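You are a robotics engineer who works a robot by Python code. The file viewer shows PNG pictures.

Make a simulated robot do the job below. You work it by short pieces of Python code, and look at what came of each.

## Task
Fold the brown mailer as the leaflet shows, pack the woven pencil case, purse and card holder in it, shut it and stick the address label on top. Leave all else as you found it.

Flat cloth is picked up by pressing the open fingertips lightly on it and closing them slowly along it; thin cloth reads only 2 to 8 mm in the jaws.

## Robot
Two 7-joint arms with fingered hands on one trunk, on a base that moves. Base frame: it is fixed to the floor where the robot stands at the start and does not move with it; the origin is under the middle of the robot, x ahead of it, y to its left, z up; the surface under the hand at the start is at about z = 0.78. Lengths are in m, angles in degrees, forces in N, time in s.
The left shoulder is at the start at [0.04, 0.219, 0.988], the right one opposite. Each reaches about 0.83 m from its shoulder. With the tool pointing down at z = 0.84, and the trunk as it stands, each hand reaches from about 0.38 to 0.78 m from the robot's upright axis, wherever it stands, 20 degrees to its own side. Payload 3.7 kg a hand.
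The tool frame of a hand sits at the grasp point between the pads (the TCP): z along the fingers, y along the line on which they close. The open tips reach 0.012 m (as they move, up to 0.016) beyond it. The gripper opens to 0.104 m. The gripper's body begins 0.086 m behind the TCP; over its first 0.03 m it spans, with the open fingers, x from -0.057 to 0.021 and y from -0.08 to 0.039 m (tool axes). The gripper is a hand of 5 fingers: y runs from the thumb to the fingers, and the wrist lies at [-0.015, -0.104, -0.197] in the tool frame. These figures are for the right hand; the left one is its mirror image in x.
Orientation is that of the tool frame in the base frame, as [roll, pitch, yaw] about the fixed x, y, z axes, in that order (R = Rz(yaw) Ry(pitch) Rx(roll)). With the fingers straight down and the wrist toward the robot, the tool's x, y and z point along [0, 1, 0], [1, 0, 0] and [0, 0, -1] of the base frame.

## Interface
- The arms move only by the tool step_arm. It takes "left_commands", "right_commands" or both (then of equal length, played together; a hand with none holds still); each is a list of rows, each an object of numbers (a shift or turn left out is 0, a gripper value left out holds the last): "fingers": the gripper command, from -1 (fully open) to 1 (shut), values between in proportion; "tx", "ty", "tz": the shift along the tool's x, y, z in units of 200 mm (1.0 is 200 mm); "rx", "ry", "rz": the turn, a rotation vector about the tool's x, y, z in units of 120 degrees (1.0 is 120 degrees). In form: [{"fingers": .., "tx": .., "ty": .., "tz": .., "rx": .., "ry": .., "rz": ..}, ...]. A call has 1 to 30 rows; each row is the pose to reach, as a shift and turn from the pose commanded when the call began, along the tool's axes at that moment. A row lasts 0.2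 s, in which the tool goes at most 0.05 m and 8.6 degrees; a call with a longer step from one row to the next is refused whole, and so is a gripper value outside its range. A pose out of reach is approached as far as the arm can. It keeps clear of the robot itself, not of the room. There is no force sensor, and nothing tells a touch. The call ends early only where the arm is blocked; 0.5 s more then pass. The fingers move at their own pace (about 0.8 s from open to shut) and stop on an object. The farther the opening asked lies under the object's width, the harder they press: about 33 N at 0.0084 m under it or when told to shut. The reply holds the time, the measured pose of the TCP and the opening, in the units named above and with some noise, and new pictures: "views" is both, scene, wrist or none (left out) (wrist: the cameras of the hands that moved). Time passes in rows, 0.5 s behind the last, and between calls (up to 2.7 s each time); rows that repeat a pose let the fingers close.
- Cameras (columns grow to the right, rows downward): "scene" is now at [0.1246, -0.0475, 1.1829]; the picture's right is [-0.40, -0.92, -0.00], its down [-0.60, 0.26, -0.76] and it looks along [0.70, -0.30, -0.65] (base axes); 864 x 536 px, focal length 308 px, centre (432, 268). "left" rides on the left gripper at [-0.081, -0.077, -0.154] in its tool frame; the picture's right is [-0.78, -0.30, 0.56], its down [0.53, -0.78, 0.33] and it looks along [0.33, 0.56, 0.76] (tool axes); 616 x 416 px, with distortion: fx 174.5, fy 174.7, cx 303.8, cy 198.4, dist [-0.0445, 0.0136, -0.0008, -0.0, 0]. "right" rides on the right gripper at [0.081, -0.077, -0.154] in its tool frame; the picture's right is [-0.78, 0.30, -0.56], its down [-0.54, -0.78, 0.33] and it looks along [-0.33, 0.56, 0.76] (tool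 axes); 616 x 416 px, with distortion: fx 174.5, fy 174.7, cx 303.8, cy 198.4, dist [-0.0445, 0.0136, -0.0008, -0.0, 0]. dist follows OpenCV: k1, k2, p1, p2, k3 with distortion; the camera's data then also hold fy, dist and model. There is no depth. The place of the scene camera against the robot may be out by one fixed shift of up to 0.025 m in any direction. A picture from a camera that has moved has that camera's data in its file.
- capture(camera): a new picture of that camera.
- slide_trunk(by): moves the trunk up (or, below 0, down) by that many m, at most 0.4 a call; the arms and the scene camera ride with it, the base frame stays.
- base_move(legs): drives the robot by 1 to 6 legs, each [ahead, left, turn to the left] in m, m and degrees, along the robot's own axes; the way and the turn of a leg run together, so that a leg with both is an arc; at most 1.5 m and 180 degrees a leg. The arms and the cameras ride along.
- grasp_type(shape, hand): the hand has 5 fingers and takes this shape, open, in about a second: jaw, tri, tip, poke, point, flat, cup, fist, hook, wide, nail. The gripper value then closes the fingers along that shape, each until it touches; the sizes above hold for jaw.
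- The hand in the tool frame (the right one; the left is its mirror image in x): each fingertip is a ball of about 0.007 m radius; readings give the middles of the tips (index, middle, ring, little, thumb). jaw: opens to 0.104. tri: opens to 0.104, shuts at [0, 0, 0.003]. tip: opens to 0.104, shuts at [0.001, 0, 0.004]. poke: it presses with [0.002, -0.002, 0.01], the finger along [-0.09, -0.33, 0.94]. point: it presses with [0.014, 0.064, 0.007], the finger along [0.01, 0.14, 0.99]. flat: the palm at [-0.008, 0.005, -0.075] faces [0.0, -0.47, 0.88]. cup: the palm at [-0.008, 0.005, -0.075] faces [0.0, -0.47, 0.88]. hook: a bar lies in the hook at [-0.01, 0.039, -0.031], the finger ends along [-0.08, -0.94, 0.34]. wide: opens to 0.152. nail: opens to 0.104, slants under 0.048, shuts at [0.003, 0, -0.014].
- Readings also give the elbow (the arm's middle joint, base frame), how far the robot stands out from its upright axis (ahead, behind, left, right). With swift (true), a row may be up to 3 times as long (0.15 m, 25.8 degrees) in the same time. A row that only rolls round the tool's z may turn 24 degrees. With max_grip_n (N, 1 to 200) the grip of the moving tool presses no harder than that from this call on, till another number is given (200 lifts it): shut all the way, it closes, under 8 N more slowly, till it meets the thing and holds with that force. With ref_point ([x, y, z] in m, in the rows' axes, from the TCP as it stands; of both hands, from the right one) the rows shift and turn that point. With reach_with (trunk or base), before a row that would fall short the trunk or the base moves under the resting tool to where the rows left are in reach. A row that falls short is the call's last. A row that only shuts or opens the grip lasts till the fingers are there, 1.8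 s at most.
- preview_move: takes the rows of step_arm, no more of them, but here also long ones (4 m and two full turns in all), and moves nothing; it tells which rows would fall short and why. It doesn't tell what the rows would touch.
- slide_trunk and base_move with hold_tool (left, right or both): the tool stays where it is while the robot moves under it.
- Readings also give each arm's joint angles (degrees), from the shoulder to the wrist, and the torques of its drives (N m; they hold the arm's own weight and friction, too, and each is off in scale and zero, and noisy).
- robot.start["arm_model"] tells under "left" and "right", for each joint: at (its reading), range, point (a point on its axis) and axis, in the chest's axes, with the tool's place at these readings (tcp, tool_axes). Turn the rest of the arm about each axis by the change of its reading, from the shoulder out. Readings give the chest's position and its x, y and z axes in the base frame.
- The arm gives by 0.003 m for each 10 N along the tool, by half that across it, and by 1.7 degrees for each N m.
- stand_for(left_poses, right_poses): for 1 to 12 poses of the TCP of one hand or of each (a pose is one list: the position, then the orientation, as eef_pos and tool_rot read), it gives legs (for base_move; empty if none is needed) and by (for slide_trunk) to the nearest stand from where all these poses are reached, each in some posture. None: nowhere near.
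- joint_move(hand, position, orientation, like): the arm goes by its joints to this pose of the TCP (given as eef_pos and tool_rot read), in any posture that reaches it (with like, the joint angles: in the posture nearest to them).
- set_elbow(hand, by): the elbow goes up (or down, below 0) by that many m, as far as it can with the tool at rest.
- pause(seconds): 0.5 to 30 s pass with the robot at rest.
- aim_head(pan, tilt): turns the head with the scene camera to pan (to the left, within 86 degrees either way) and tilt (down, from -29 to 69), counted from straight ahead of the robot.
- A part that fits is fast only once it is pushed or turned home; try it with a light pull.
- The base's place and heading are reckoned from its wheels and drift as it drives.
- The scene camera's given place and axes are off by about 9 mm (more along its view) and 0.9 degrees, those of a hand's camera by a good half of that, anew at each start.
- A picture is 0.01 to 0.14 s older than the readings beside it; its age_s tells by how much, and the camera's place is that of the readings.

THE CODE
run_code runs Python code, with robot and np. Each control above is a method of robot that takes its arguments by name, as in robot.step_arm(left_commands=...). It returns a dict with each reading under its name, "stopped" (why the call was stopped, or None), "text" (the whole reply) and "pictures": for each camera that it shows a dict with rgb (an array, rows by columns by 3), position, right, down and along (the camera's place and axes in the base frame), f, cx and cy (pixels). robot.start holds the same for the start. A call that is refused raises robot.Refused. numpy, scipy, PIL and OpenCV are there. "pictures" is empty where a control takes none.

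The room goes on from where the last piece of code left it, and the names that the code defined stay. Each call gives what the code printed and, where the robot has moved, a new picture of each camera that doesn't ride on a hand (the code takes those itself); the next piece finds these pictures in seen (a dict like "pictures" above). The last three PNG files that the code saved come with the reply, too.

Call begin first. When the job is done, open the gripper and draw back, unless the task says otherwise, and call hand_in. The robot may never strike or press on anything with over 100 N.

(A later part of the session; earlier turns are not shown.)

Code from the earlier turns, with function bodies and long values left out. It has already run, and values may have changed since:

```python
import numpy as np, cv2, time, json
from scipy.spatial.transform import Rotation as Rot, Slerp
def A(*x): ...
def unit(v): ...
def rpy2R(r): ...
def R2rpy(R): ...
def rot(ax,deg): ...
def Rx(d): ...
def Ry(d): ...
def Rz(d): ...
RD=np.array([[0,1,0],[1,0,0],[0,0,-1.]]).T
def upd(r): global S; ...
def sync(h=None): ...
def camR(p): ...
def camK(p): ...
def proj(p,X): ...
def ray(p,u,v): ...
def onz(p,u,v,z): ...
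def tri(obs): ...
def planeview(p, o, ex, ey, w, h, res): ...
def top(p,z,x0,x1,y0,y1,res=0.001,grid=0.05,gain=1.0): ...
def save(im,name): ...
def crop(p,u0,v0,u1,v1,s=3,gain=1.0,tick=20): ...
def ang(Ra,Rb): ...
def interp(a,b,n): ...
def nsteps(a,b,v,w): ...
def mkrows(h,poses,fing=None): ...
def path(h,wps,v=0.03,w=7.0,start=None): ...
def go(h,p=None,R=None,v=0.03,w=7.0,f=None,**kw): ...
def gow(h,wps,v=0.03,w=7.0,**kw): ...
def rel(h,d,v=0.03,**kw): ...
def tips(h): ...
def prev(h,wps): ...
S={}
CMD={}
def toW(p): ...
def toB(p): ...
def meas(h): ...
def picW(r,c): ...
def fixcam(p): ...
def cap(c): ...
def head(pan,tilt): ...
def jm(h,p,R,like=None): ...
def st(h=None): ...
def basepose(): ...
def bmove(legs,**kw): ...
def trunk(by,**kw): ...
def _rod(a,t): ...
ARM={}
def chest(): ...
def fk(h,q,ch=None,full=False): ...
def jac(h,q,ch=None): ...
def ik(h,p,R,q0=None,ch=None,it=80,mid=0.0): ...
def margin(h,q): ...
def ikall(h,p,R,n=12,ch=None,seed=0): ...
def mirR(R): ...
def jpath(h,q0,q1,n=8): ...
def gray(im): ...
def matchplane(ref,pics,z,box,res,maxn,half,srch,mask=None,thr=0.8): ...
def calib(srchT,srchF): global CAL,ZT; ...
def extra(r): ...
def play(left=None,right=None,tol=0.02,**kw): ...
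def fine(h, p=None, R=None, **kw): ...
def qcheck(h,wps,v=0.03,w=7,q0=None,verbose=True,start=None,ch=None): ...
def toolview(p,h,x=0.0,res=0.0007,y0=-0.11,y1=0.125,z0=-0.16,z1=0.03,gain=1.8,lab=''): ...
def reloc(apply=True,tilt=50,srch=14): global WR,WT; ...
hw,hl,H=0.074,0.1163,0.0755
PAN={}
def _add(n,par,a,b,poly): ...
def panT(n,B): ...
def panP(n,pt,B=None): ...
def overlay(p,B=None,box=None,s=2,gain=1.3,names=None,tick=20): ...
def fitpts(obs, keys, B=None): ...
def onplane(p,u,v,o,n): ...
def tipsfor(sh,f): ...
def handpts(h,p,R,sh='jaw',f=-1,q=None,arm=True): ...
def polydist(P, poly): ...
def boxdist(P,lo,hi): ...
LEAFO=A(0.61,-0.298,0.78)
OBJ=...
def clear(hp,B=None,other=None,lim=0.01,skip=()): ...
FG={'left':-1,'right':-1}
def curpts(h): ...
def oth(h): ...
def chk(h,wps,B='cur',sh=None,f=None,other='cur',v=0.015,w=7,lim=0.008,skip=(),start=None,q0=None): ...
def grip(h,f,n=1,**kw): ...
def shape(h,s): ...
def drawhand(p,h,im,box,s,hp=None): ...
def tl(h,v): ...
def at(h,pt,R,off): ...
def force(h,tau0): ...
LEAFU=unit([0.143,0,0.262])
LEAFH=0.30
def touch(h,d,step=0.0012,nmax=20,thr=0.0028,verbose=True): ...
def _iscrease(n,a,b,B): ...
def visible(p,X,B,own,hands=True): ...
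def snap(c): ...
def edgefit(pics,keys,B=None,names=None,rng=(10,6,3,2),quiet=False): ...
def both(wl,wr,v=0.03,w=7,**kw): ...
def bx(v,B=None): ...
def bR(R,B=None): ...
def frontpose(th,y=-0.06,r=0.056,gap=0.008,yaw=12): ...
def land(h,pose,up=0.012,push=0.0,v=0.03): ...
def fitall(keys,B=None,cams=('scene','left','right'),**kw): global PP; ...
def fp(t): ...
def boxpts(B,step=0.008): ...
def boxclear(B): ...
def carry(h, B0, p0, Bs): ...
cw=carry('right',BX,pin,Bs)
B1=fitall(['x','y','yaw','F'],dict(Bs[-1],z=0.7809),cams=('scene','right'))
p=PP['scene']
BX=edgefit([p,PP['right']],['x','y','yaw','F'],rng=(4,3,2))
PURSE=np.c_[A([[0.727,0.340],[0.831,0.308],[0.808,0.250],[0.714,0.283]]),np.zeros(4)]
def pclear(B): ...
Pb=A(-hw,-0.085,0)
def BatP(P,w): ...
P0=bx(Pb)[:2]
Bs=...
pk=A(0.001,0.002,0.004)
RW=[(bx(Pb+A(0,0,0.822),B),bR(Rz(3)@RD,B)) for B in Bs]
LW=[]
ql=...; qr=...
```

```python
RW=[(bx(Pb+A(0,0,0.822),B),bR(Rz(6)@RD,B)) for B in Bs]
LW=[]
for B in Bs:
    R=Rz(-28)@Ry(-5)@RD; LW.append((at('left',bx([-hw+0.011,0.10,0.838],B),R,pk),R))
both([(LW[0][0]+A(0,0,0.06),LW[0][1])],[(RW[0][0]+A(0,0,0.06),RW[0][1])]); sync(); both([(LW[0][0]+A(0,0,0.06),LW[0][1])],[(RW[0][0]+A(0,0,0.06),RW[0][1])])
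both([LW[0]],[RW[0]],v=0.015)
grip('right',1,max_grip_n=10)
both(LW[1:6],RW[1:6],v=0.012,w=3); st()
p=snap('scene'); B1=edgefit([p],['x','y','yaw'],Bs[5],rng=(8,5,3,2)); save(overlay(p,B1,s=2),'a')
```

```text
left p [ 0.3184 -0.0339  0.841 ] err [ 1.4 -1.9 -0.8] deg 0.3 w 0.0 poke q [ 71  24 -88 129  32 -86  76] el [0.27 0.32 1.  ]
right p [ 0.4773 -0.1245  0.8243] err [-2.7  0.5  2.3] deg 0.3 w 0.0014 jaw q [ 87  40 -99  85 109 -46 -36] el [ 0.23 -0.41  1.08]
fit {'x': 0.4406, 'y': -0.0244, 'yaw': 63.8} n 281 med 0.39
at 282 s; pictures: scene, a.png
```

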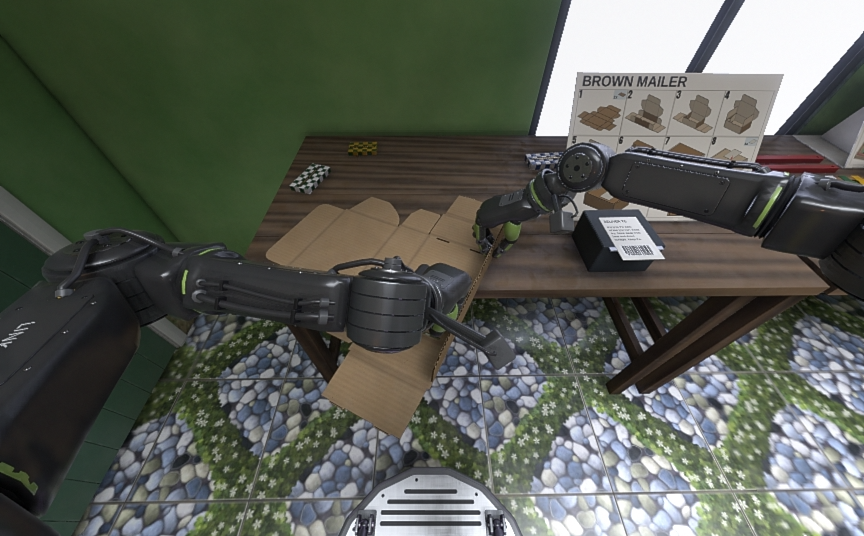

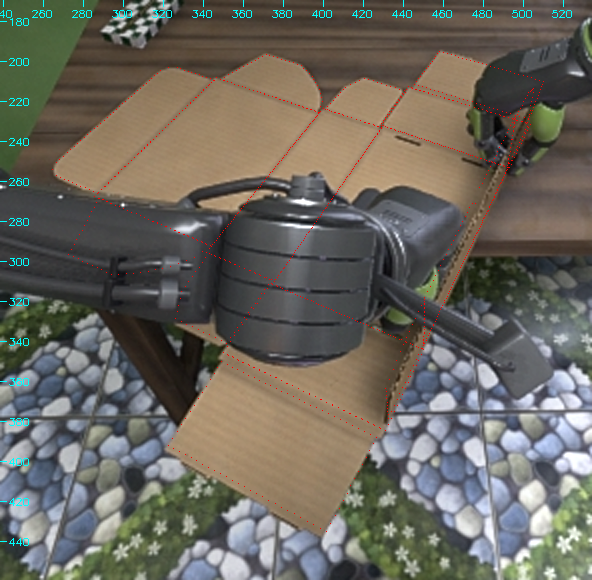

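```python
both(LW[6:],RW[6:],v=0.012,w=3); st()
rel('left',[0,0.01,0.05],v=0.02); go('left',[0.38,0.26,0.98],Rz(-20)@RD)
grip('right',0.3); grip('right',-0.2); rel('right',[0,0,0.07],v=0.02)
p=snap('scene'); BX=edgefit([p],['x','y','yaw','F'],dict(Bs[-1],F=91),rng=(8,5,3,2)); save(overlay(p,BX,s=2),'a')
```

```text
left p [ 0.3798 -0.064   0.8408] err [ 1.4 -3.  -1. ] deg 0.3 w 0.0 poke q [ 74  19 -86 115  36 -79  69] el [0.28 0.3  1.01]
right p [ 0.5637 -0.0731  0.8245] err [-1.3  0.9  2.5] deg 0.4 w 0.0007 jaw q [ 83   0 -89  11 125 -82 -90] el [ 0.3  -0.21  1.06]
fit {'x': 0.4843, 'y': 0.0049, 'yaw': 86.8, 'F': 87.8} n 460 med 0.25
at 293 s; pictures: scene, a.png
```

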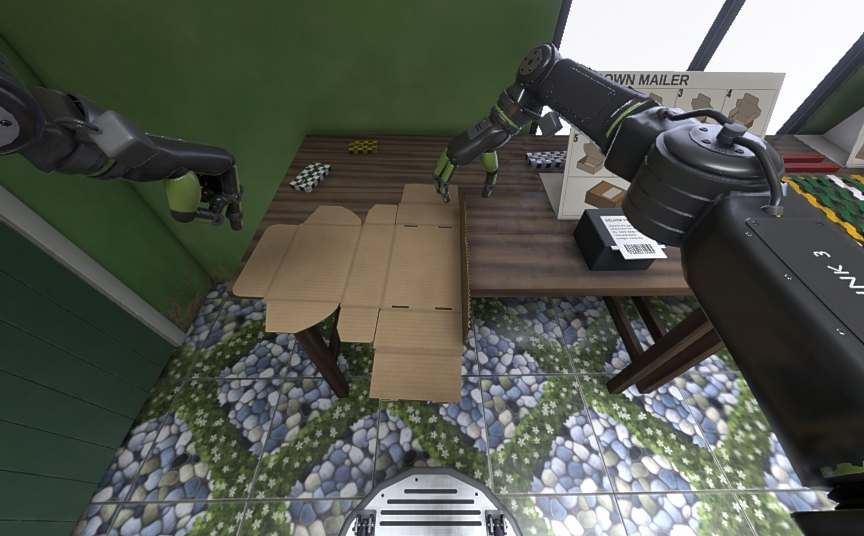

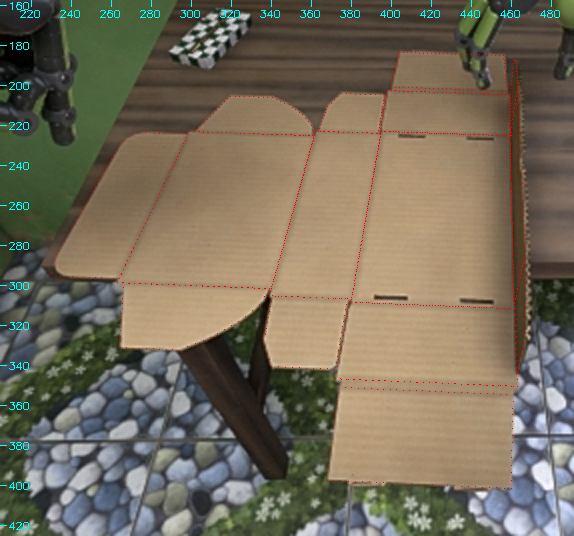

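```python
src8=r'''
_HC={}
def handloc(h,sh,f):
    k=(h,sh,round(f,2))
    if k not in _HC: _HC[k]=handpts(h,np.zeros(3),np.eye(3),sh,f)
    return _HC[k]
PN=list(PAN); _PA=np.array([np.vstack([PAN[n]['poly'][:,:2]]+[PAN[n]['poly'][-1:,:2]]*(8-len(PAN[n]['poly']))) for n in PN]); _PD=np.roll(_PA,-1,1)-_PA; _PL=(_PD**2).sum(2)+1e-12
_PDy=np.where(_PD[...,1]==0,1e-9,_PD[...,1])
def allT(B):
    T=[panT(n,B) for n in PN]; return np.array([t for t,R in T]),np.array([R for t,R in T])
def pandist(P,T):
    L=(P[None]-T[0][:,None])@T[1]; wx=L[:,:,0,None]-_PA[:,None,:,0]; wy=L[:,:,1,None]-_PA[:,None,:,1]; dx=_PD[:,None,:,0]; dy=_PD[:,None,:,1]
    t=np.clip((wx*dx+wy*dy)/_PL[:,None],0,1); e=((wx-t*dx)**2+(wy-t*dy)**2).min(2)
    cr=((wy<0)!=(wy<dy))&(wx<wy*dx/_PDy[:,None]); e[cr.sum(2)%2==1]=0
    return np.sqrt(e+L[:,:,2]**2)-0.001
def envdist(P):
    L=(P-LEAFO)@np.array([LEAFU,[0,-1,0],np.cross(LEAFU,[0,-1,0])]).T
    return np.array([boxdist(P,[0.414,-2,0.745],[1.03,0.38,0.7795]),boxdist(L,[0,0,-0.003],[LEAFH,0.44,0.003])-0.012,1.03-P[:,0]]+[boxdist(P,*OBJ[n])-0.005 for n in OBJ])
def rvec(R):
    v=A(R[2,1]-R[1,2],R[0,2]-R[2,0],R[1,0]-R[0,1])/2; s=np.linalg.norm(v); return v*(np.arctan2(s,(np.trace(R)-1)/2)/s if s>1e-9 else 1)
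def plan(h,sh,f,off,W,other=None,q0=None,mg=0.012,it=25,ch=None,sR=40,sq=30,sdR=14,free=(),verbose=True,ramp=0.2):
    # W: list of dict(p=target of the tool point off, B=box state, R=guess, touch=panels that the tip may touch)
    ch=ch or chest(); off=tl(h,off); rg=ARM[h]['rg']; K=len(W); bo=basepose()[0]+(ch[0]-chest()[0])*A(1,1,0)
    T=[allT(w['B']) for w in W]; HL=[handloc(h,sh,w.get('f',f)) for w in W]; OFF=[tl(h,w['off']) if 'off' in w else off for w in W]; M=[]
    for w,(Pl,r,N),of in zip(W,HL,OFF):
        dt=np.r_[np.linalg.norm(Pl-of,axis=1),np.ones(12)]; m=np.full((len(PN),len(dt)),mg); m[:,-12:]=0.025
        near=np.clip((dt-0.012)*ramp,0,mg); near[dt<0.012]=-0.02
        m[:,:-12]=np.minimum(mg,0.002+dt[:-12]*0.3)
        for n in w.get('touch',()): m[PN.index(n),:-12]=near[:-12]
        for n in free: m[PN.index(n),:-12]=-0.02
        me=np.minimum(mg+0.005,0.001+dt*0.25); me[-12:]=0.03
        if 'table' in free: me=np.where(dt<0.13,-0.02,me)
        M.append((m,me))
    lin=np.linspace(0,1,6)[:,None]
    def ev(k,q):
        p,R,J,_=fk(h,q,ch,True); Pl,r,N=HL[k]; P=np.vstack([p+Pl@R.T,J[5]+(J[3]-J[5])*lin,J[3]+(J[1]-J[3])*lin*0.7]); rr=np.r_[r,[0.048]*6,[0.058]*6]
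        v=np.maximum(0,M[k][0]-(pandist(P,T[k])-rr)); e=np.maximum(0,M[k][1]-(envdist(P)-rr))
        res=[(p+R@OFF[k]-W[k]['p'])/0.0004,np.sqrt((v**4).sum(1))**0.5/0.0015,np.sqrt((e**4).sum(1))**0.5/0.0015]
        oo=W[k].get('other',other)
        if oo is not None:
            D=np.linalg.norm(P[:,None]-oo[0][None,::2],axis=2)-rr[:,None]-oo[1][None,::2]; res.append([(np.maximum(0,0.012+0.45*np.maximum(rr[:,None],oo[1][None,::2])-D)**4).sum()**0.25/0.003])
        else: res.append([0])
        tor=np.linalg.norm(P[:-6,:2]-bo[:2],axis=1)-rr[:-6]; res.append([max(0,0.16-tor.min())/0.004])
        res+=[np.maximum(0,14-np.minimum(q-rg[:,0],rg[:,1]-q))/3,[max(0,25-abs(q[5]))/8,(q[2]+78)/22,max(0,30-q[3])/6,max(0,q[1]-72)/6],np.degrees(rvec(R@W[k]['R'].T))/W[k].get('sR',sR)]
        return np.concatenate(res),p,R
    Q=[]; q=A(S[h+'_joint angles'] if q0 is None else q0)
    for w,of in zip(W,OFF): q=ik(h,A(w['p'])-w['R']@of,w['R'],q,ch,it=50,mid=0.2)[0]; Q.append(q)
    Q=A(Q); lam=1e-3
    def total(Q):
        E=[ev(k,Q[k]) for k in range(K)]
        sm=[np.r_[(Q[k+1]-Q[k])/sq,np.degrees(rvec(E[k+1][2]@E[k][2].T))/sdR] for k in range(K-1)]
        return E,sm,sum((e[0]**2).sum() for e in E)+sum((s**2).sum() for s in sm)
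    E,sm,c=total(Q)
    for i in range(it):
        Hh=np.zeros((7*K,7*K)); g=np.zeros(7*K); AX=[]
        for k in range(K):
            J=np.array([(ev(k,Q[k]+0.05*np.eye(7)[j])[0]-E[k][0])/0.05 for j in range(7)]).T; s=slice(7*k,7*k+7); Hh[s,s]+=J.T@J; g[s]+=J.T@E[k][0]; AX.append(fk(h,Q[k],ch,True)[3].T)
        for k in range(K-1):
            J=np.block([[-np.eye(7)/sq,np.eye(7)/sq],[-AX[k]/sdR,AX[k+1]/sdR]]); s=slice(7*k,7*k+14); Hh[s,s]+=J.T@J; g[s]+=J.T@sm[k]
        for t in range(7):
            Q2=Q-np.linalg.solve(Hh+lam*np.eye(7*K),g).reshape(K,7)
            for k in range(K):   # put the tip back on its target
                for _ in range(2):
                    p,R,J,Ax=fk(h,Q2[k],ch,True); x=p+R@OFF[k]; Jp=np.cross(Ax,x-J).T; Q2[k]+=np.degrees(Jp.T@np.linalg.solve(Jp@Jp.T+1e-4*np.eye(3),W[k]['p']-x))
            E2,sm2,c2=total(Q2)
            if c2<c: break
            lam*=5
        if c2>=c: break
        done=c-c2<0.003*c; Q,E,sm,c=Q2,E2,sm2,c2; lam=max(lam/4,1e-4)
        if done: break
    out=[(A(w['p'])-e[2]@of,e[2]) for w,e,of in zip(W,E,OFF)]
    if verbose: report(h,sh,f,out,W,Q,other,c,ch)
    return out,Q,c
def hdesc(R):
    a=R@unit([0,0.467,0.884]); t=R[:,1]
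    return 'axis az%d el%d, y %s'%(np.degrees(np.arctan2(a[1],a[0])),np.degrees(np.arcsin(a[2])),np.round(t,1))
def report(h,sh,f,out,W,Q,other=None,c=0,ch=None):
    print('cost %.1f'%c)
    for o,w,q in zip(out,W,Q):
        cl=clear(handpts(h,*o,sh,w.get('f',f),q if ch is None or np.allclose(ch[0],chest()[0]) else None),w['B'],w.get('other',other),0.007); e=np.linalg.norm(fk(h,q,ch)[0]-o[0])
        print(np.round(o[0],3),hdesc(o[1]),'q',np.round(q).astype(int),'ERR%.3f'%e if e>0.002 else '',' '.join('%s:%s'%(k,'/'.join(map(str,x))) for k,x in cl.items()))
def frameR(h,a_t,b_t,a_w,b_w):
    # rotation that takes the tool direction a_t to a_w and b_t as near as may be to b_w
    def F(a,b): a=unit(a); b=unit(A(b)-a*(A(b)@a)); return np.array([a,b,np.cross(a,b)]).T
    return F(a_w,b_w)@F(tl(h,a_t),tl(h,b_t)).T
def render(items,B=None,views=((35,-150),(89,180),(5,-90)),size=420,c=None,span=0.7):
    B=B or BX; c=A(B['x'],B['y'],0.87) if c is None else A(c); ims=[]
    for el,az in views:
        v=A(np.cos(np.radians(el))*np.cos(np.radians(az)),np.cos(np.radians(el))*np.sin(np.radians(az)),np.sin(np.radians(el))); r_=unit(np.cross([0,0,1],v)); u=np.cross(v,r_); k=size/span
        pr=lambda P:np.c_[size/2+k*(P-c)@r_,size/2-k*(P-c)@u]; im=np.full((size,size,3),255,np.uint8); D=[]
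        cv2.polylines(im,[pr(A([[0.414,0.38,0.78],[0.414,-0.7,0.78],[1.03,-0.7,0.78],[1.03,0.38,0.78]])).astype(np.int32)],True,(120,120,120))
        for n in PAN: P=panP(n,PAN[n]['poly'],B); D.append(((P.mean(0)-c)@v-0.03*(abs(np.ptp(P[:,2]))<0.01),'p',pr(P)))
        for col,(P,r,N) in zip(((60,90,200),(40,150,60),(200,60,200)),items):
            for x,rr in zip(P,r): D.append(((x-c)@v,'s',(pr(x[None])[0],rr*k,col)))
        for d,t,x in sorted(D,key=lambda d:d[0]):
            if t=='p': cv2.fillPoly(im,[x.astype(np.int32)],(215,180,130)); cv2.polylines(im,[x.astype(np.int32)],True,(90,50,0))
            else: cv2.circle(im,tuple(map(int,x[0])),int(x[1]),x[2],-1 if x[1]<0.02*k else 1)
        ims.append(im)
    return np.hstack(ims)
def smooth(out,off,h,n=3):
    # in-between poses that keep the tool point off on the straight line
    of=tl(h,off); L=[]
    for a,b in zip(out,out[1:]):
        ta,tb=a[0]+a[1]@of,b[0]+b[1]@of
        for j,(p,R) in enumerate(interp(a,b,n)): L.append((ta+(tb-ta)*(j+1)/n-R@of,R))
    return L
'''
open('lib8.py','w').write(src8); exec(src8)
BX['F']=90
Rh=bR(Ry(-4)@RD); midtip=A(-0.011,0.0595,0.0044)
holdR=(at('right',bx([-0.006,-0.005,0.7893]),Rh,midtip),Rh)
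print('thumb z',holdR[0]+Rh@A(0,-0.0586,0.002))
Rh=bR(Ry(0.5)@RD); holdR=(at('right',bx([-0.006,-0.005,0.7893]),Rh,midtip),Rh); print('thumb z',holdR[0]+Rh@A(0,-0.0586,0.002))
qh=ik('right',*holdR)[0]; HPR=handpts('right',*holdR,'jaw',-1,qh); print(qh)
for th in (110,120,130): print(th,clear(HPR,dict(BX,B=th),lim=0.02),clear(HPR,dict(BX,B=th,lid=5),lim=0.02,skip=('table','base','F','B')))
```

```text
thumb z [ 0.4714 -0.1185  0.7835]
thumb z [ 0.4714 -0.1186  0.7927]
[ 83.8067  27.6406 -99.0649  72.922  118.4554 -51.967  -55.3359]
110 {'table': ('f0', 3), 'base': ('f0', 1), 'F': ('palm', 17)} {}
120 {'table': ('f0', 3), 'base': ('f0', 1), 'F': ('palm', 17)} {}
130 {'table': ('f0', 3), 'base': ('f0', 1), 'F': ('palm', 17), 'lid': ('palm', 9), 'T': ('fore', 6)} {'lid': ('palm', 3), 'T': ('fore', -9)}
at 293 s; pictures: none, as the robot has not moved
```

```python
def pushpt(n,pt,B,gap=0.008):
    t,R=panT(n,B); return t+R@A(pt[0],pt[1],-gap)
Rh=bR(Ry(-1.5)@RD); holdR=(at('right',bx([-0.008,-0.005,0.7893]),Rh,midtip),Rh); print('thumb z',holdR[0]+Rh@A(0,-0.0586,0.002))
qh=ik('right',*holdR)[0]; HPR=handpts('right',*holdR,'jaw',-1,qh)
flat=A(-0.0107,0.0983,-0.0121); FU,FN=[0,0.88,0.47],[0,-0.47,0.88]
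Wb=[]
for th in (0,15,30,45,60,75,90,105,120,135):
    B=dict(BX,B=th); t2=np.radians(25+th*90/129); n=bR(np.eye(3))@A(-np.sin(t2),0,np.cos(t2)); yb=bR(np.eye(3))@A(0,1,0); al=np.radians(22)
    Wb.append(dict(p=pushpt('B',(hw+0.060,0.099),B),B=B,R=frameR('left',FU,FN,-yb*np.cos(al)+n*np.sin(al),n),touch=('B','eBL')))
t0=time.time()
for q0 in ([40,20,-40,90,-120,-60,60],[40,20,-40,90,60,60,-120],[40,20,-40,90,60,-60,120],[40,20,-40,90,60,-60,-120]):
    o,Q,c=plan('left','flat',-1,flat,Wb,HPR,q0=q0,verbose=False,it=12); print(round(c,1),np.round(Q[0]),np.round(Q[-1]),round(time.time()-t0))
report('left','flat',-1,o,Wb,Q,HPR,c); st('left')
```

```text
thumb z [ 0.4713 -0.1207  0.7886]
22.7 [  15.   28.  -79.   70. -120. -101.  -38.] [  43.   67.  -73.  128. -115.   19. -127.] 1
51.4 [ -10.   18.  -16.   73.   -0.   76. -160.] [  62.   63.  -79.  115.  -58.   39. -134.] 4
21.1 [ 14.  28. -78.  70.  60. 100. 142.] [ 54.  65. -75. 129.  77. -31.  75.] 6
51.4 [ -10.   18.  -16.   73.   -0.   76. -160.] [  62.   63.  -79.  115.  -58.   39. -134.] 8
cost 51.4
[0.321 0.207 0.802] axis az-33 el52, y [ 0.8 -0.6 -0.2] q [ -10   18  -16   73    0   76 -160]  table:f0/6 B:f1/0 eBL:f2/1
[0.325 0.203 0.83 ] axis az-49 el44, y [ 0.8 -0.6 -0.3] q [ -11   28  -16   83   -4   68 -160]  table:f0/6 B:f1/0 eBL:f2/1
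[0.345 0.205 0.863] axis az-69 el31, y [ 0.6 -0.7 -0.5] q [   7   53  -42   86    7   65 -159]  B:f1/0 eBL:f2/2
[0.35  0.184 0.892] axis az-74 el17, y [ 0.5 -0.6 -0.6] q [  22   66  -58   98    9   53 -158]  B:f1/0 eBL:f2/2
[0.344 0.158 0.908] axis az-77 el7, y [ 0.6 -0.4 -0.7] q [  33   72  -66  107    3   42 -158]  B:f1/0 eBL:f2/4
[0.332 0.132 0.913] axis az-80 el0, y [ 0.7 -0.4 -0.7] q [  40   73  -70  113   -7   34 -158]  B:f1/0 eBL:f2/5
[0.319 0.109 0.908] axis az-82 el-8, y [ 0.8 -0.3 -0.6] q [  46   73  -73  117  -21   28 -155]  B:f1/0 eBL:f2/6
[0.31  0.092 0.9  ] axis az-85 el-14, y [ 0.8 -0.3 -0.5] q [  52   71  -76  119  -35   27 -150]  B:f1/0 eBL:f2/5
[0.307 0.079 0.891] axis az-90 el-20, y [ 0.8 -0.3 -0.5] q [  56   68  -78  118  -48   31 -142]  B:f1/0 eBL:f2/3
[0.307 0.068 0.884] axis az-96 el-27, y [ 0.8 -0.4 -0.5] q [  62   63  -79  115  -58   39 -134]  B:f1/0 eBL:f2/2
left p [0.3795 0.2584 0.9815] err [-0.5 -1.6  1.5] deg 0.3 w 0.0 poke q [ 85  74 -66 124  81 -75  32] el [0.1  0.52 1.09]
at 293 s; pictures: none, as the robot has not moved
```

```python
src8=src8.replace("max(0,25-abs(q[5]))/8","max(0,28+q[5])/4"); exec(src8); open('lib8.py','w').write(src8)
o,Q,c=plan('left','flat',-1,flat,Wb,HPR,q0=[15,28,-79,70,-120,-101,-38],it=25)
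save(np.vstack([render([handpts('left',*o[i],'flat',-1,Q[i]),HPR],Wb[i]['B'],size=330,span=0.8,views=((30,-170),(89,180),(10,90))) for i in (0,9)]),'a')
```

```text
cost 24.8
[0.3   0.171 0.795] axis az-8 el56, y [ 1.  -0.2 -0.1] q [  15   29  -78   72 -120  -99  -37]  B:f1/0 eBL:f2/2
[0.299 0.164 0.815] axis az-28 el52, y [ 1.  -0.1 -0.1] q [  16   37  -79   80 -124  -91  -48]  B:f1/0 eBL:f2/2
[0.298 0.152 0.833] axis az-42 el44, y [ 1.  -0.1 -0.1] q [  17   45  -79   89 -127  -80  -58]  B:f1/0 eBL:f2/2
[0.296 0.133 0.845] axis az-50 el35, y [ 1.  -0.  -0.1] q [  18   52  -79   98 -127  -69  -71]  B:f1/0 eBL:f2/2
[0.295 0.114 0.853] axis az-55 el23, y [ 1.   0.  -0.1] q [  20   59  -79  107 -125  -56  -83]  B:f1/0 eBL:f2/2
[0.294 0.094 0.857] axis az-57 el11, y [ 1.   0.  -0.1] q [  23   64  -79  117 -118  -41  -99]  B:f1/0 eBL:f2/2
[0.291 0.078 0.843] axis az-61 el3, y [1.  0.  0.1] q [  28   65  -82  119 -115  -34 -115]  B:f1/0 eBL:f2/4
[0.292 0.069 0.822] axis az-63 el-4, y [ 1.  -0.1  0.3] q [  34   65  -86  120 -111  -27 -133]  B:f1/0 eBL:f2/7
[0.3   0.066 0.79 ] axis az-64 el-8, y [ 0.8 -0.2  0.5] q [  43   63  -95  115 -114  -28 -150]  B:f1/0
[0.316 0.074 0.765] axis az-65 el-15, y [ 0.7 -0.4  0.6] q [  52   62 -102  112 -121  -26 -158]  B:f1/0
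at 293 s; pictures: a.png
```

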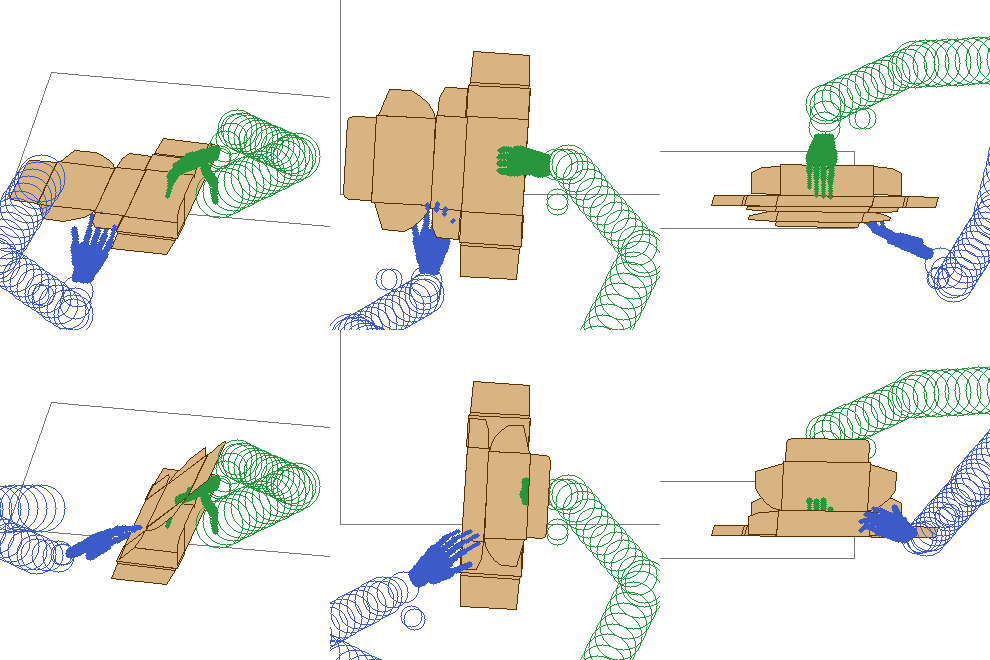

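```python
ob=o; Qb=Q
grip('right',-1)
go('right',holdR[0]+A(0,0,0.09),holdR[1]); land('right',holdR,push=0.005); st('right'); print(tips('right')[[0,1,4]])
shape('left','flat'); sync('left')
def tp(h,pt,R,off): return (at(h,pt,R,off),R)
app=[tp('left',[0.42,0.25,0.96],ob[9][1],flat),tp('left',[0.37,0.28,0.93],ob[6][1],flat),tp('left',[0.30,0.28,0.88],ob[3][1],flat),tp('left',[0.275,0.25,0.80],ob[1][1],flat),tp('left',[0.275,0.21,0.755],ob[0][1],flat),tp('left',Wb[0]['p']+A(-0.003,0,-0.018),ob[0][1],flat)]
qcheck('left',app); chk('left',app)
print(prev('left',app+ob)[:600])
```

```text
right p [ 0.4755 -0.0607  0.7923] err [0.9 1.5 5.2] deg 0.8 w 0.0947 jaw q [ 81  29 -96  73 119 -52 -57] el [ 0.26 -0.36  1.05]
[[ 0.4727 -0.0009  0.7918]
 [ 0.4898 -0.0025  0.7909]
 [ 0.4719 -0.1195  0.789 ]]
l [0.348 0.277 0.896] q [ 129  100 -145  111  162  -40  -67] marg 2 err 0.040 el [-0.03  0.53  1.05] wr [0.25 0.47 0.98]
l [0.271 0.266 0.932] q [ 127  124 -145  120  162  -43  -18] marg 2 err 0.040 el [-0.13  0.49  0.98] wr [0.15 0.46 0.92]
l [0.204 0.281 0.907] q [ 127  145 -145  116  162  -62   11] marg 2 err 0.094 el [-0.2   0.41  0.93] wr [0.08 0.47 0.86]
l [0.181 0.27  0.827] q [ 120  145 -145  112  162  -66   28] marg 2 err 0.222 el [-0.22  0.41  0.95] wr [0.04 0.49 0.84]
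l [0.182 0.236 0.777] q [ 113  145 -145  118  162  -57   40] marg 2 err 0.306 el [-0.24  0.41  0.98] wr [0.02 0.47 0.85]
l [0.297 0.171 0.777] q [ 112  145 -145  135  151  -28   58] marg 2 err 0.362 el [-0.24  0.41  0.98] wr [0.05 0.4  0.9 ]
l [0.348 0.277 0.896] m2 IKERR 0.040 [ 129.  100. -145.  111.  162.  -40.  -67.] 
l [0.271 0.266 0.932] m2 IKERR 0.040 [ 127.  124. -145.  120.  162.  -43.  -18.] 
l [0.204 0.281 0.907] m2 IKERR 0.094 [ 127.  145. -145.  116.  162.  -62.   11.] 
l [0.181 0.27  0.827] m2 IKERR 0.222 [ 120.  145. -145.  112.  162.  -66.   28.] 
l [0.182 0.236 0.777] m2 IKERR 0.306 [ 113.  145. -145.  118.  162.  -57.   40.] 
l [0.297 0.171 0.777] m2 IKERR 0.362 [ 112.  145. -145.  135.  150.  -28.   58.] 
left hand would fall short: row 5, 8 (row 5: joint 4 at its end (1 is at the shoulder); short by 0.035 m and 203.0 degrees; another posture of the arm reaches the last pose; with reach_with the robot looks for a place from which the rows are in reach)
left fingertips at the last pose, as now bent (base frame): [[0.401, 0.022, 0.84], [0.425, 0.017, 0.836], [0.441, 0.03, 0.824], [0.452, 0.057, 0.807], [0.362, 0.059, 0.847]]
at 306 s; pictures: scene
```

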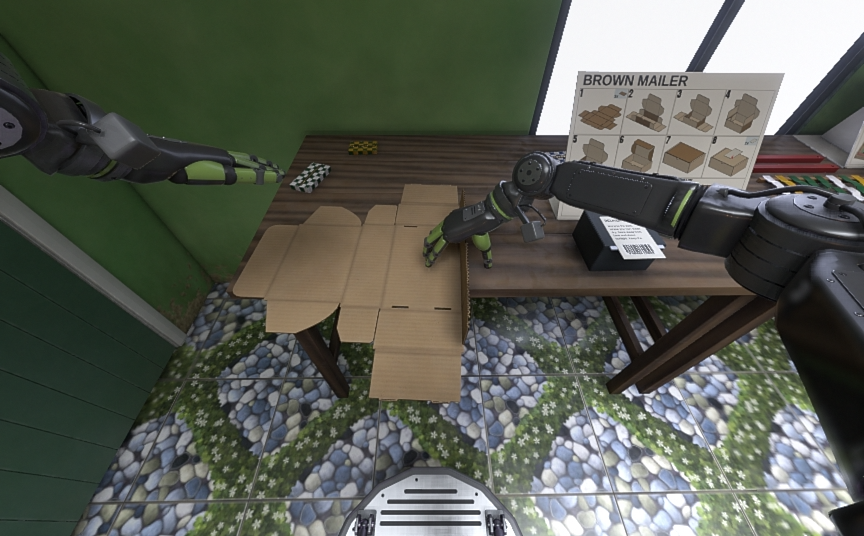

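```python
t=CMD['right'][0]+CMD['right'][1]@midtip; R=bR(Ry(0.5)@RD); go('right',t-R@midtip,R); st('right'); print(tips('right')[[0,1,4]])
def jway(h,qs,n=6):
    out=[]
    for a,b in zip(qs,qs[1:]): out+=[fk(h,A(a)+(A(b)-A(a))*k/n) for k in range(1,n+1)]
    return out
pp=tp('left',[0.275,0.22,0.755],ob[0][1],flat); qp=ik('left',*pp,Qb[0])[0]; print(qp)
qm=ik('left',*tp('left',[0.35,0.30,0.95],frameR('left',FU,FN,[1,0,0.3],[0,-0.5,-1]),flat),[50,60,-75,120,-20,-75,20])[0]; print(qm)
qm2=ik('left',*tp('left',[0.28,0.30,0.88],frameR('left',FU,FN,[1,0,0.5],[0,-1,0.3]),flat),[20,50,-75,110,-90,-75,0])[0]; print(qm2)
app=jway('left',[S['left_joint angles'],qm,qm2,qp],3)+[tp('left',Wb[0]['p']+A(-0.003,0,-0.018),ob[0][1],flat)]
q=chk('left',app); print(q)
print(prev('left',app+ob)[:400])
```

```text
right p [ 0.4748 -0.0605  0.7949] err [0.3 1.6 5.7] deg 1.1 w 0.0954 jaw q [ 82  28 -97  73 117 -52 -55] el [ 0.27 -0.36  1.05]
[[ 0.4721 -0.0007  0.7926]
 [ 0.4892 -0.0023  0.7918]
 [ 0.4713 -0.1194  0.7934]]
[   1.8497   39.7115  -80.2902   76.0942 -125.1321 -113.      -36.295 ]
[ 24.3837  98.1713 -87.087  142.     -76.6399 -59.6031 162.1059]
[  -0.8545   73.8399  -77.345   109.6749 -124.3445  -91.0457 -113.9013]
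l [0.415 0.366 0.891] m13  
l [0.39  0.373 0.874] m7  
l [0.289 0.269 0.876] m2  
l [0.307 0.326 0.864] m2  
l [0.267 0.312 0.904] m12  
l [0.196 0.248 0.866] m24  
l [0.193 0.256 0.84 ] m22  
l [0.188 0.256 0.81 ] m16  
l [0.182 0.246 0.777] m10  
l [0.297 0.171 0.777] m11  
[   8.9519   25.1452  -68.4091   65.8119 -127.2136  -97.4216  -31.4913]
left hand would fall short: row 6, 9 (row 6: joint 4 at its end (1 is at the shoulder); short by 0.08 m and 217.0 degrees; another posture of the arm reaches the last pose; with reach_with the robot looks for a place from which the rows are in reach)
left fingertips at the last pose, as now bent (base frame): [[0.401, 0.022, 0.84], [0.425, 0.017, 0.836], [0.441, 0.03, 0.824], [0.452, 0.057, 0.807]
at 310 s; pictures: scene
```

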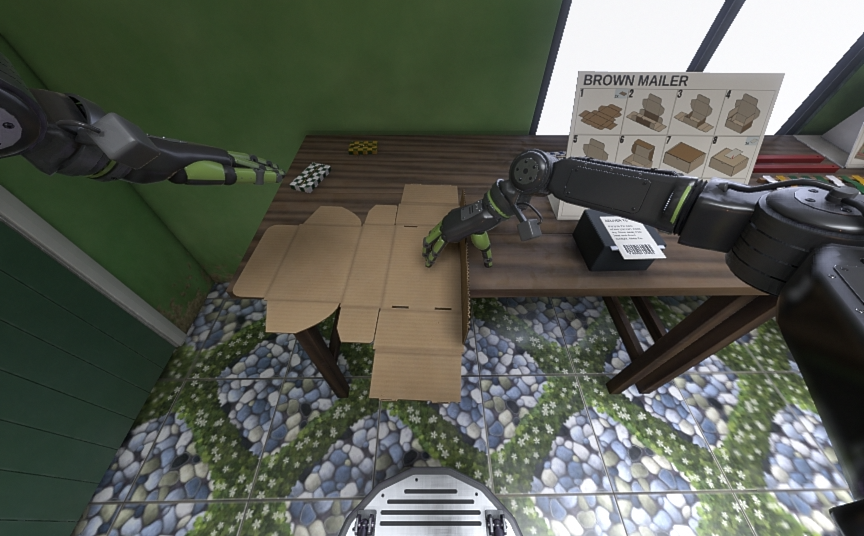

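```python
qn=A(S['left_joint angles'])
qp=ik('left',*tp('left',[0.285,0.20,0.75],Ry(12)@ob[0][1],flat),Qb[0])[0]; print(qp)
for qm in ([30,65,-70,122,-30,-70,0],[20,60,-75,120,-40,-70,-10]):
    qm2=[5,50,-78,105,-100,-75,-30]
    app=jway('left',[qn,qm,qm2,qp],3)+[tp('left',Wb[0]['p']+A(-0.003,0,-0.018),ob[0][1],flat)]
    print([np.round(p+R@tl('left',flat),2).tolist() for p,R in app])
q=chk('left',app,lim=0.03); print(q)
print(prev('left',app+ob)[:300])
```

```text
[   0.5309   44.3475  -81.966    90.4345 -118.9942 -101.8339  -42.2947]
[[0.52, 0.29, 0.9], [0.53, 0.31, 0.84], [0.49, 0.28, 0.79], [0.47, 0.26, 0.76], [0.42, 0.22, 0.73], [0.35, 0.16, 0.72], [0.34, 0.18, 0.72], [0.31, 0.19, 0.74], [0.28, 0.2, 0.75], [0.39, 0.14, 0.75]]
[[0.52, 0.29, 0.87], [0.5, 0.29, 0.76], [0.42, 0.24, 0.69], [0.41, 0.22, 0.69], [0.39, 0.2, 0.7], [0.35, 0.16, 0.72], [0.34, 0.18, 0.72], [0.31, 0.19, 0.74], [0.28, 0.2, 0.75], [0.39, 0.14, 0.75]]
l [0.427 0.33  0.86 ] m19  
l [0.423 0.354 0.778] m20  table:f4/-8 lid:f4/-9 T:f2/-3 lL:f4/-8
l [0.371 0.312 0.732] m21  table:f0/-8 lid:palm/-14 T:f2/10 lL:palm/-14
l [0.365 0.292 0.749] m25  table:f3/6 lid:f3/29 lL:palm/6
l [0.341 0.257 0.765] m30  table:f2/24 lL:palm/29
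l [0.297 0.209 0.778] m34  
l [0.269 0.218 0.783] m37  
l [0.236 0.223 0.788] m29  
l [0.198 0.226 0.791] m21  
l [0.297 0.171 0.777] m17  eBL:f1/19 lL:f1/22 B:f1/18 lid:f1/22 table:f1/17
[   8.9548   25.1463  -68.4151   65.8119 -127.2093  -97.4241  -31.4932]
every row is in reach
left fingertips at the last pose, as now bent (base frame): [[0.401, 0.022, 0.84], [0.425, 0.017, 0.836], [0.441, 0.03, 0.824], [0.452, 0.057, 0.807], [0.362, 0.059, 0.847]]
at 313 s; pictures: scene
```

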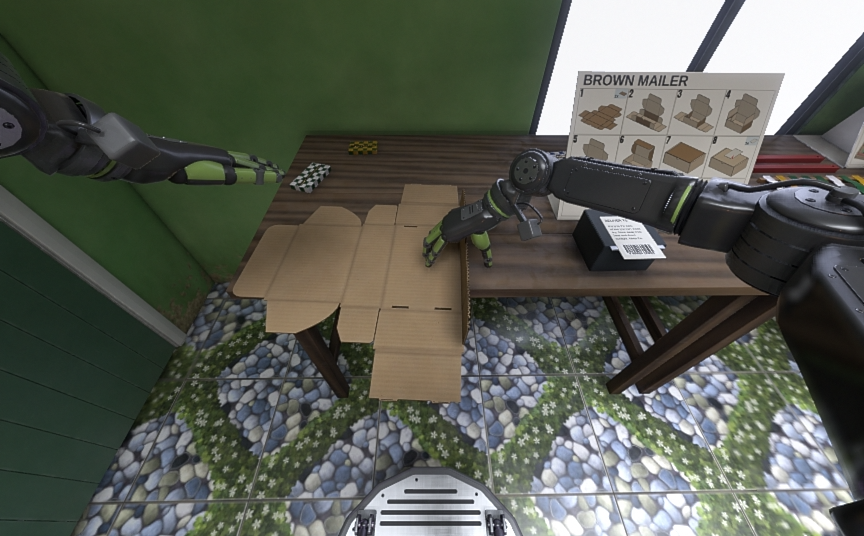

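```python
src9=r'''
def jplan(h,q1,B=None,sh=None,f=None,other='cur',q0=None,mg=0.03,n=24,iters=500,seed=0):
    B=B or BX; sh=sh or S[h+'_shape']; f=FG[h] if f is None else f; q0=A(S[h+'_joint angles'] if q0 is None else q0); q1=A(q1)
    if isinstance(other,str): other=curpts(oth(h))
    ch=chest(); T=allT(B); Pl,r,N=handloc(h,sh,f); Pl=Pl[::2]; r=r[::2]+0.002; rg=ARM[h]['rg']; bo=basepose()[0]; lin=np.linspace(0,1,6)[:,None]; rr=np.r_[r,[0.048]*6,[0.058]*6]
    s=np.linspace(0,1,n+1)[:,None]; Bf=np.hstack([np.sin(np.pi*s*k) for k in(1,2,3)])
    def dist(q):
        p,R,J,_=fk(h,q,ch,True); P=np.vstack([p+Pl@R.T,J[5]+(J[3]-J[5])*lin,J[3]+(J[1]-J[3])*lin*0.7])
        d=[(pandist(P,T)-rr).min(),(envdist(P)-rr).min(),(np.linalg.norm(P[:-6,:2]-bo[:2],axis=1)-rr[:-6]).min()-0.14]
        d.append(1 if other is None else (np.linalg.norm(P[:,None]-other[0][None,::2],axis=2)-rr[:,None]-other[1][None,::2]).min()-0.015)
        return A(d),p
    m=np.minimum(mg,np.minimum(dist(q0)[0]+s*0.25,dist(q1)[0]+(1-s)*0.25))
    def cost(x):
        Q=q0+(q1-q0)*s+Bf@x; DP=[dist(q) for q in Q]; D=np.array([d for d,p in DP]); P=np.array([p for d,p in DP])
        c=(np.diff(Q,axis=0)**2).sum()*n/20000+(np.diff(P,axis=0)**2).sum()*n*3+(np.maximum(0,m-D)**2).sum()*2e4
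        c+=(np.maximum(0,12-np.minimum(Q-rg[:,0],rg[:,1]-Q))[1:-1]**2).sum()*0.02+(np.maximum(0,25+Q[:,5])**2).sum()*0.01+(np.maximum(0,Q[:,1]-75)**2).sum()*0.003
        return c,Q,(D-m).min()
    g=np.random.default_rng(seed); x=np.zeros((3,7)); c,Q,v=cost(x); sig=20
    for i in range(iters):
        if v>-0.002 and (i==0 or i>120): break
        y=x+g.normal(size=(3,7))*sig*A([1,.5,.25])[:,None]*(g.random((3,7))<0.4); c2,Q2,v2=cost(y)
        if c2<c: x,c,Q,v=y,c2,Q2,v2; sig=min(30,sig*1.3)
        else: sig=max(3,sig*0.96) if i%100 else 25
    print('jplan cost %.1f worst %.3f'%(c,v))
    return [fk(h,q,ch) for q in Q[2::2]],v
def travel(h,pose,q1=None,run=True,v=0.04,**kw):
    if q1 is None: q1=ik(h,*pose,mid=0.2)[0]
    wps,w=jplan(h,q1,**kw); wps[-1]=(A(pose[0]),pose[1])
    tx=prev(h,wps).split('\n')[0]
    if w<-0.012 or 'every row' not in tx: print('NOT RUN',tx[:300]); raise RuntimeError('no path')
    if run: gow(h,wps,v=v,w=8); sync(h); go(h,*pose)
    return wps
'''
open('lib9.py','w').write(src9); exec(src9)
pre0=tp('left',Wb[0]['p']+A(-0.01,0.0,-0.03),ob[0][1],flat)
q1=ik('left',*pre0,Qb[0])[0]
t0=time.time(); app=travel('left',pre0,q1,run=False,iters=900); print(time.time()-t0)
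print([np.round(p+R@tl('left',flat),2).tolist() for p,R in app]); chk('left',app,lim=0.02)
```

```text
jplan cost 8.6 worst 0.000
NOT RUN left hand would fall short: row 7 (row 7: the arm is stretched; short by 0.029 m and 125.0 degrees; another posture of the arm reaches the last pose; with reach_with the robot looks for a place from which the rows are in reach)
Traceback (most recent call last):
  File "code45", line 38, in <module>
    t0=time.time(); app=travel('left',pre0,q1,run=False,iters=900); print(time.time()-t0)
                        ~~~~~~^^^^^^^^^^^^^^^^^^^^^^^^^^^^^^^^^^^^
RuntimeError: no path
at 315 s; pictures: scene
```

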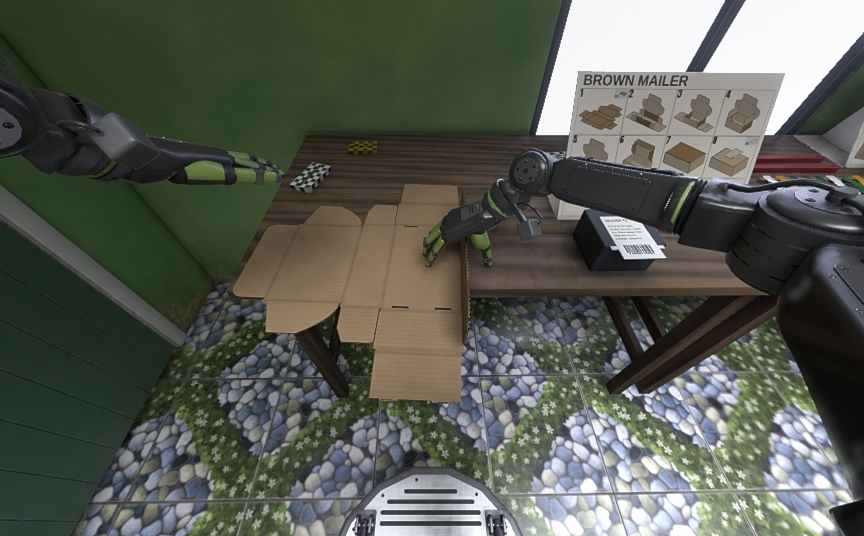

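```python
src9+=r'''
def mkrows(h,poses,fing=None):
    p0,R0=CMD[h]; rows=[]; last=np.zeros(3)
    for i,q in enumerate(poses):
        t=R0.T@(q[0]-p0)/0.2; rv=np.degrees(Rot.from_matrix(R0.T@q[1]).as_rotvec()); a=np.linalg.norm(rv)
        if a>90 and np.linalg.norm(rv*(1-360/a)-last)<np.linalg.norm(rv-last): rv=rv*(1-360/a)
        last=rv; rv=rv/120
        d=dict(tx=t[0],ty=t[1],tz=t[2],rx=rv[0],ry=rv[1],rz=rv[2])
        f=q[2] if len(q)>2 else fing
        if f is not None: d['fingers']=f
        rows.append({k:float(x) for k,x in d.items()})
    return rows
'''
open('lib9.py','w').write(src9); exec(src9)
app,w=jplan('left',q1,iters=900)
print([np.round(p+R@tl('left',flat),2).tolist() for p,R in app]); qcheck('left',app[::2]); chk('left',app,lim=0.02); print(prev('left',app+ob)[:250])
```

```text
jplan cost 8.6 worst 0.000
[[0.56, 0.24, 0.99], [0.63, 0.27, 0.97], [0.67, 0.32, 0.93], [0.67, 0.38, 0.86], [0.65, 0.46, 0.78], [0.6, 0.52, 0.72], [0.55, 0.53, 0.68], [0.5, 0.48, 0.63], [0.45, 0.39, 0.61], [0.41, 0.29, 0.62], [0.4, 0.19, 0.67], [0.38, 0.14, 0.74]]
l [0.471 0.268 0.96 ] q [ 76  69 -64 110  74 -58  20] marg 22 err 0.000 el [0.12 0.51 1.07] wr [0.35 0.34 1.14]
l [0.601 0.388 0.895] q [ 59  61 -58  89  44 -35 -16] marg 35 err 0.000 el [0.14 0.49 1.01] wr [0.42 0.39 1.02]
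l [0.605 0.512 0.85 ] q [ 41  59 -54  77  -6 -24 -59] marg 55 err 0.000 el [0.12 0.48 0.97] wr [0.4  0.44 0.9 ]
l [0.518 0.498 0.764] q [ 22  61 -58  68 -92 -31 -37] marg 66 err 0.000 el [0.07 0.49 0.94] wr [0.29 0.49 0.76]
l [0.386 0.379 0.688] q [  21   57  -86   62 -113  -66  -27] marg 49 err 0.000 el [0.06 0.47 0.91] wr [0.18 0.47 0.65]
l [0.313 0.222 0.72 ] q [  13   36  -80   61 -122  -90  -27] marg 24 err 0.000 el [0.05 0.39 0.83] wr [0.16 0.29 0.58]
l [0.471 0.268 0.96 ] m21  
l [0.551 0.314 0.928] m35  
l [0.601 0.388 0.895] m46  
l [0.616 0.462 0.872] m56  
l [0.605 0.512 0.85 ] m62  
l [0.572 0.524 0.815] m67  
l [0.518 0.498 0.764] m66  
l [0.45  0.447 0.715] m59  
l [0.386 0.379 0.688] m49  
l [0.342 0.299 0.691] m35  
l [0.313 0.222 0.72 ] m24  
l [0.289 0.171 0.765] m15  
every row is in reach
left fingertips at the last pose, as now bent (base frame): [[0.401, 0.022, 0.84], [0.425, 0.017, 0.836], [0.441, 0.03, 0.824], [0.452, 0.057, 0.807], [0.362, 0.059, 0.847]]
at 317 s; pictures: scene
```

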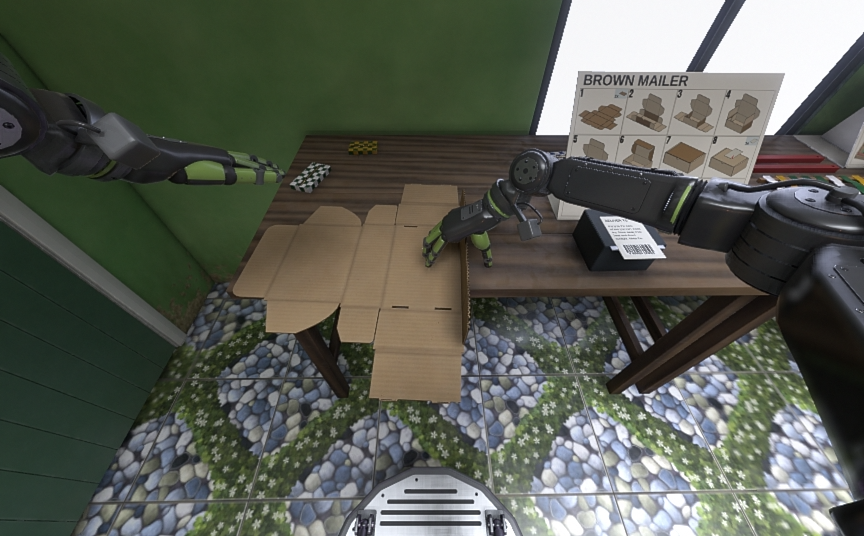

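```python
OBJ['under']=([0.43,-2,0.0],[1.03,0.9,0.745])
best=None
for seed in range(3):
    app,w=jplan('left',q1,iters=900,seed=seed)
    print([np.round(p+R@tl('left',flat),2).tolist() for p,R in app]); tx=prev('left',app+ob).split('\n')[0][:150]; print(tx)
    if w>-0.004 and 'every' in tx: best=app; break
if best: qcheck('left',best[::2]); chk('left',best,lim=0.02)
```

```text
jplan cost 13.6 worst 0.000
[[0.34, 0.16, 0.86], [0.25, 0.13, 0.78], [0.24, 0.18, 0.69], [0.28, 0.3, 0.57], [0.33, 0.44, 0.51], [0.35, 0.5, 0.48], [0.33, 0.48, 0.45], [0.29, 0.42, 0.43], [0.26, 0.33, 0.44], [0.28, 0.23, 0.5], [0.33, 0.15, 0.6], [0.38, 0.14, 0.74]]
every row is in reach
l [0.283 0.235 0.867] q [ 66  77 -67 132  89 -67  -5] marg 12 err 0.000 el [0.08 0.52 1.06] wr [0.26 0.3  1.08]
l [0.254 0.275 0.71 ] q [ 32  77 -64 128  68 -55 -62] marg 12 err 0.000 el [0.05 0.52 1.02] wr [0.23 0.31 0.93]
l [0.357 0.456 0.601] q [ 12  65 -64  96  -7 -43 -80] marg 17 err 0.000 el [0.03 0.5  0.95] wr [0.2  0.38 0.74]
l [0.323 0.449 0.547] q [  6  56 -74  62 -97 -40 -37] marg 50 err 0.000 el [0.02 0.47 0.9 ] wr [0.11 0.47 0.62]
l [0.245 0.343 0.542] q [  11   49  -98   50 -120  -66   -5] marg 44 err 0.000 el [0.03 0.45 0.87] wr [0.06 0.46 0.58]
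l [0.271 0.199 0.665] q [   9   33  -86   57 -122  -90  -14] marg 25 err 0.000 el [0.04 0.38 0.82] wr [0.1  0.28 0.55]
l [0.283 0.235 0.867] m12  
l [0.232 0.232 0.79 ] m10  
l [0.254 0.275 0.71 ] m10  
l [0.314 0.37  0.638] m16  
l [0.357 0.456 0.601] m31  
l [0.359 0.476 0.576] m50  
l [0.323 0.449 0.547] m60  
l [0.275 0.404 0.532] m51  
l [0.245 0.343 0.542] m44  
l [0.247 0.268 0.585] m36  
l [0.271 0.199 0.665] m25  
l [0.289 0.171 0.765] m15
at 319 s; pictures: scene
```

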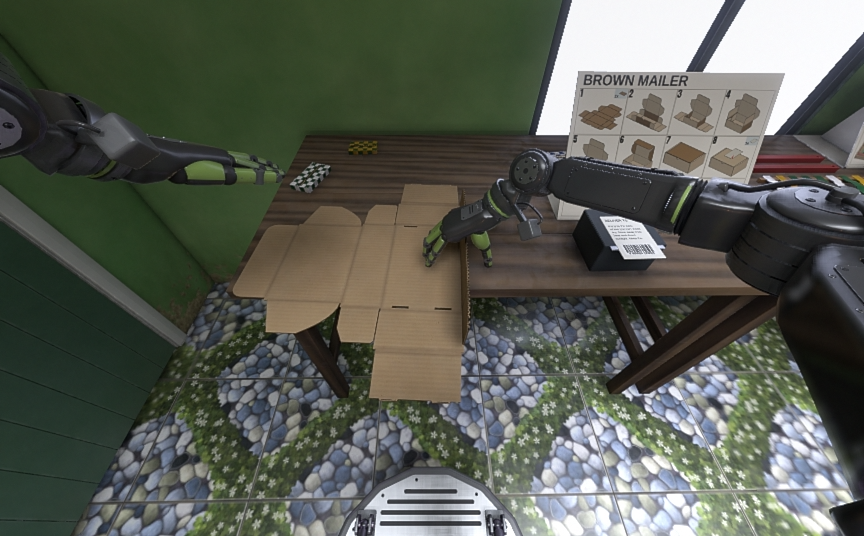

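```python
best[-1]=pre0
gow('left',best,v=0.035,w=8); fine('left'); st('left'); print(tips('left')[1],Wb[0]['p'])
gow('left',[ob[0]],v=0.01)
gow('left',smooth(ob[:3],flat,'left'),v=0.01); st(); print(S['left_fingertips'][1])
B1=fitall(['x','y','yaw','B','lid'],dict(BX,B=25),cams=('scene','right'))
save(np.hstack([overlay(PP['scene'],B1,s=2,box=(220,130,520,410)),overlay(PP['right'],B1,box=(0,0,450,373),s=1.5)]),'a')
```

```text
left p [0.2902 0.1713 0.7641] err [ 0.7  0.7 -1.2] deg 0.3 w 0.0 flat q [  15   25  -82   62 -118 -105  -33] el [0.07 0.33 0.81]
[0.3905 0.1431 0.7345] [0.3929 0.1442 0.7729]
left p [0.2984 0.1538 0.8287] err [ 0.3  1.9 -4.2] deg 0.7 w 0.0 flat q [  19   46  -83   88 -125  -82  -59] el [0.07 0.43 0.88]
right p [ 0.4756 -0.0606  0.7969] err [1.1 1.5 7.7] deg 1.5 w 0.0949 jaw q [ 83  28 -97  74 117 -52 -55] el [ 0.27 -0.36  1.05]
[0.0111, 0.106, -0.0188]
fit {'x': 0.4823, 'y': 0.0046, 'yaw': 86.5, 'B': 18.6, 'lid': 10.7} n 560 med 0.59
at 335 s; pictures: scene, a.png
```

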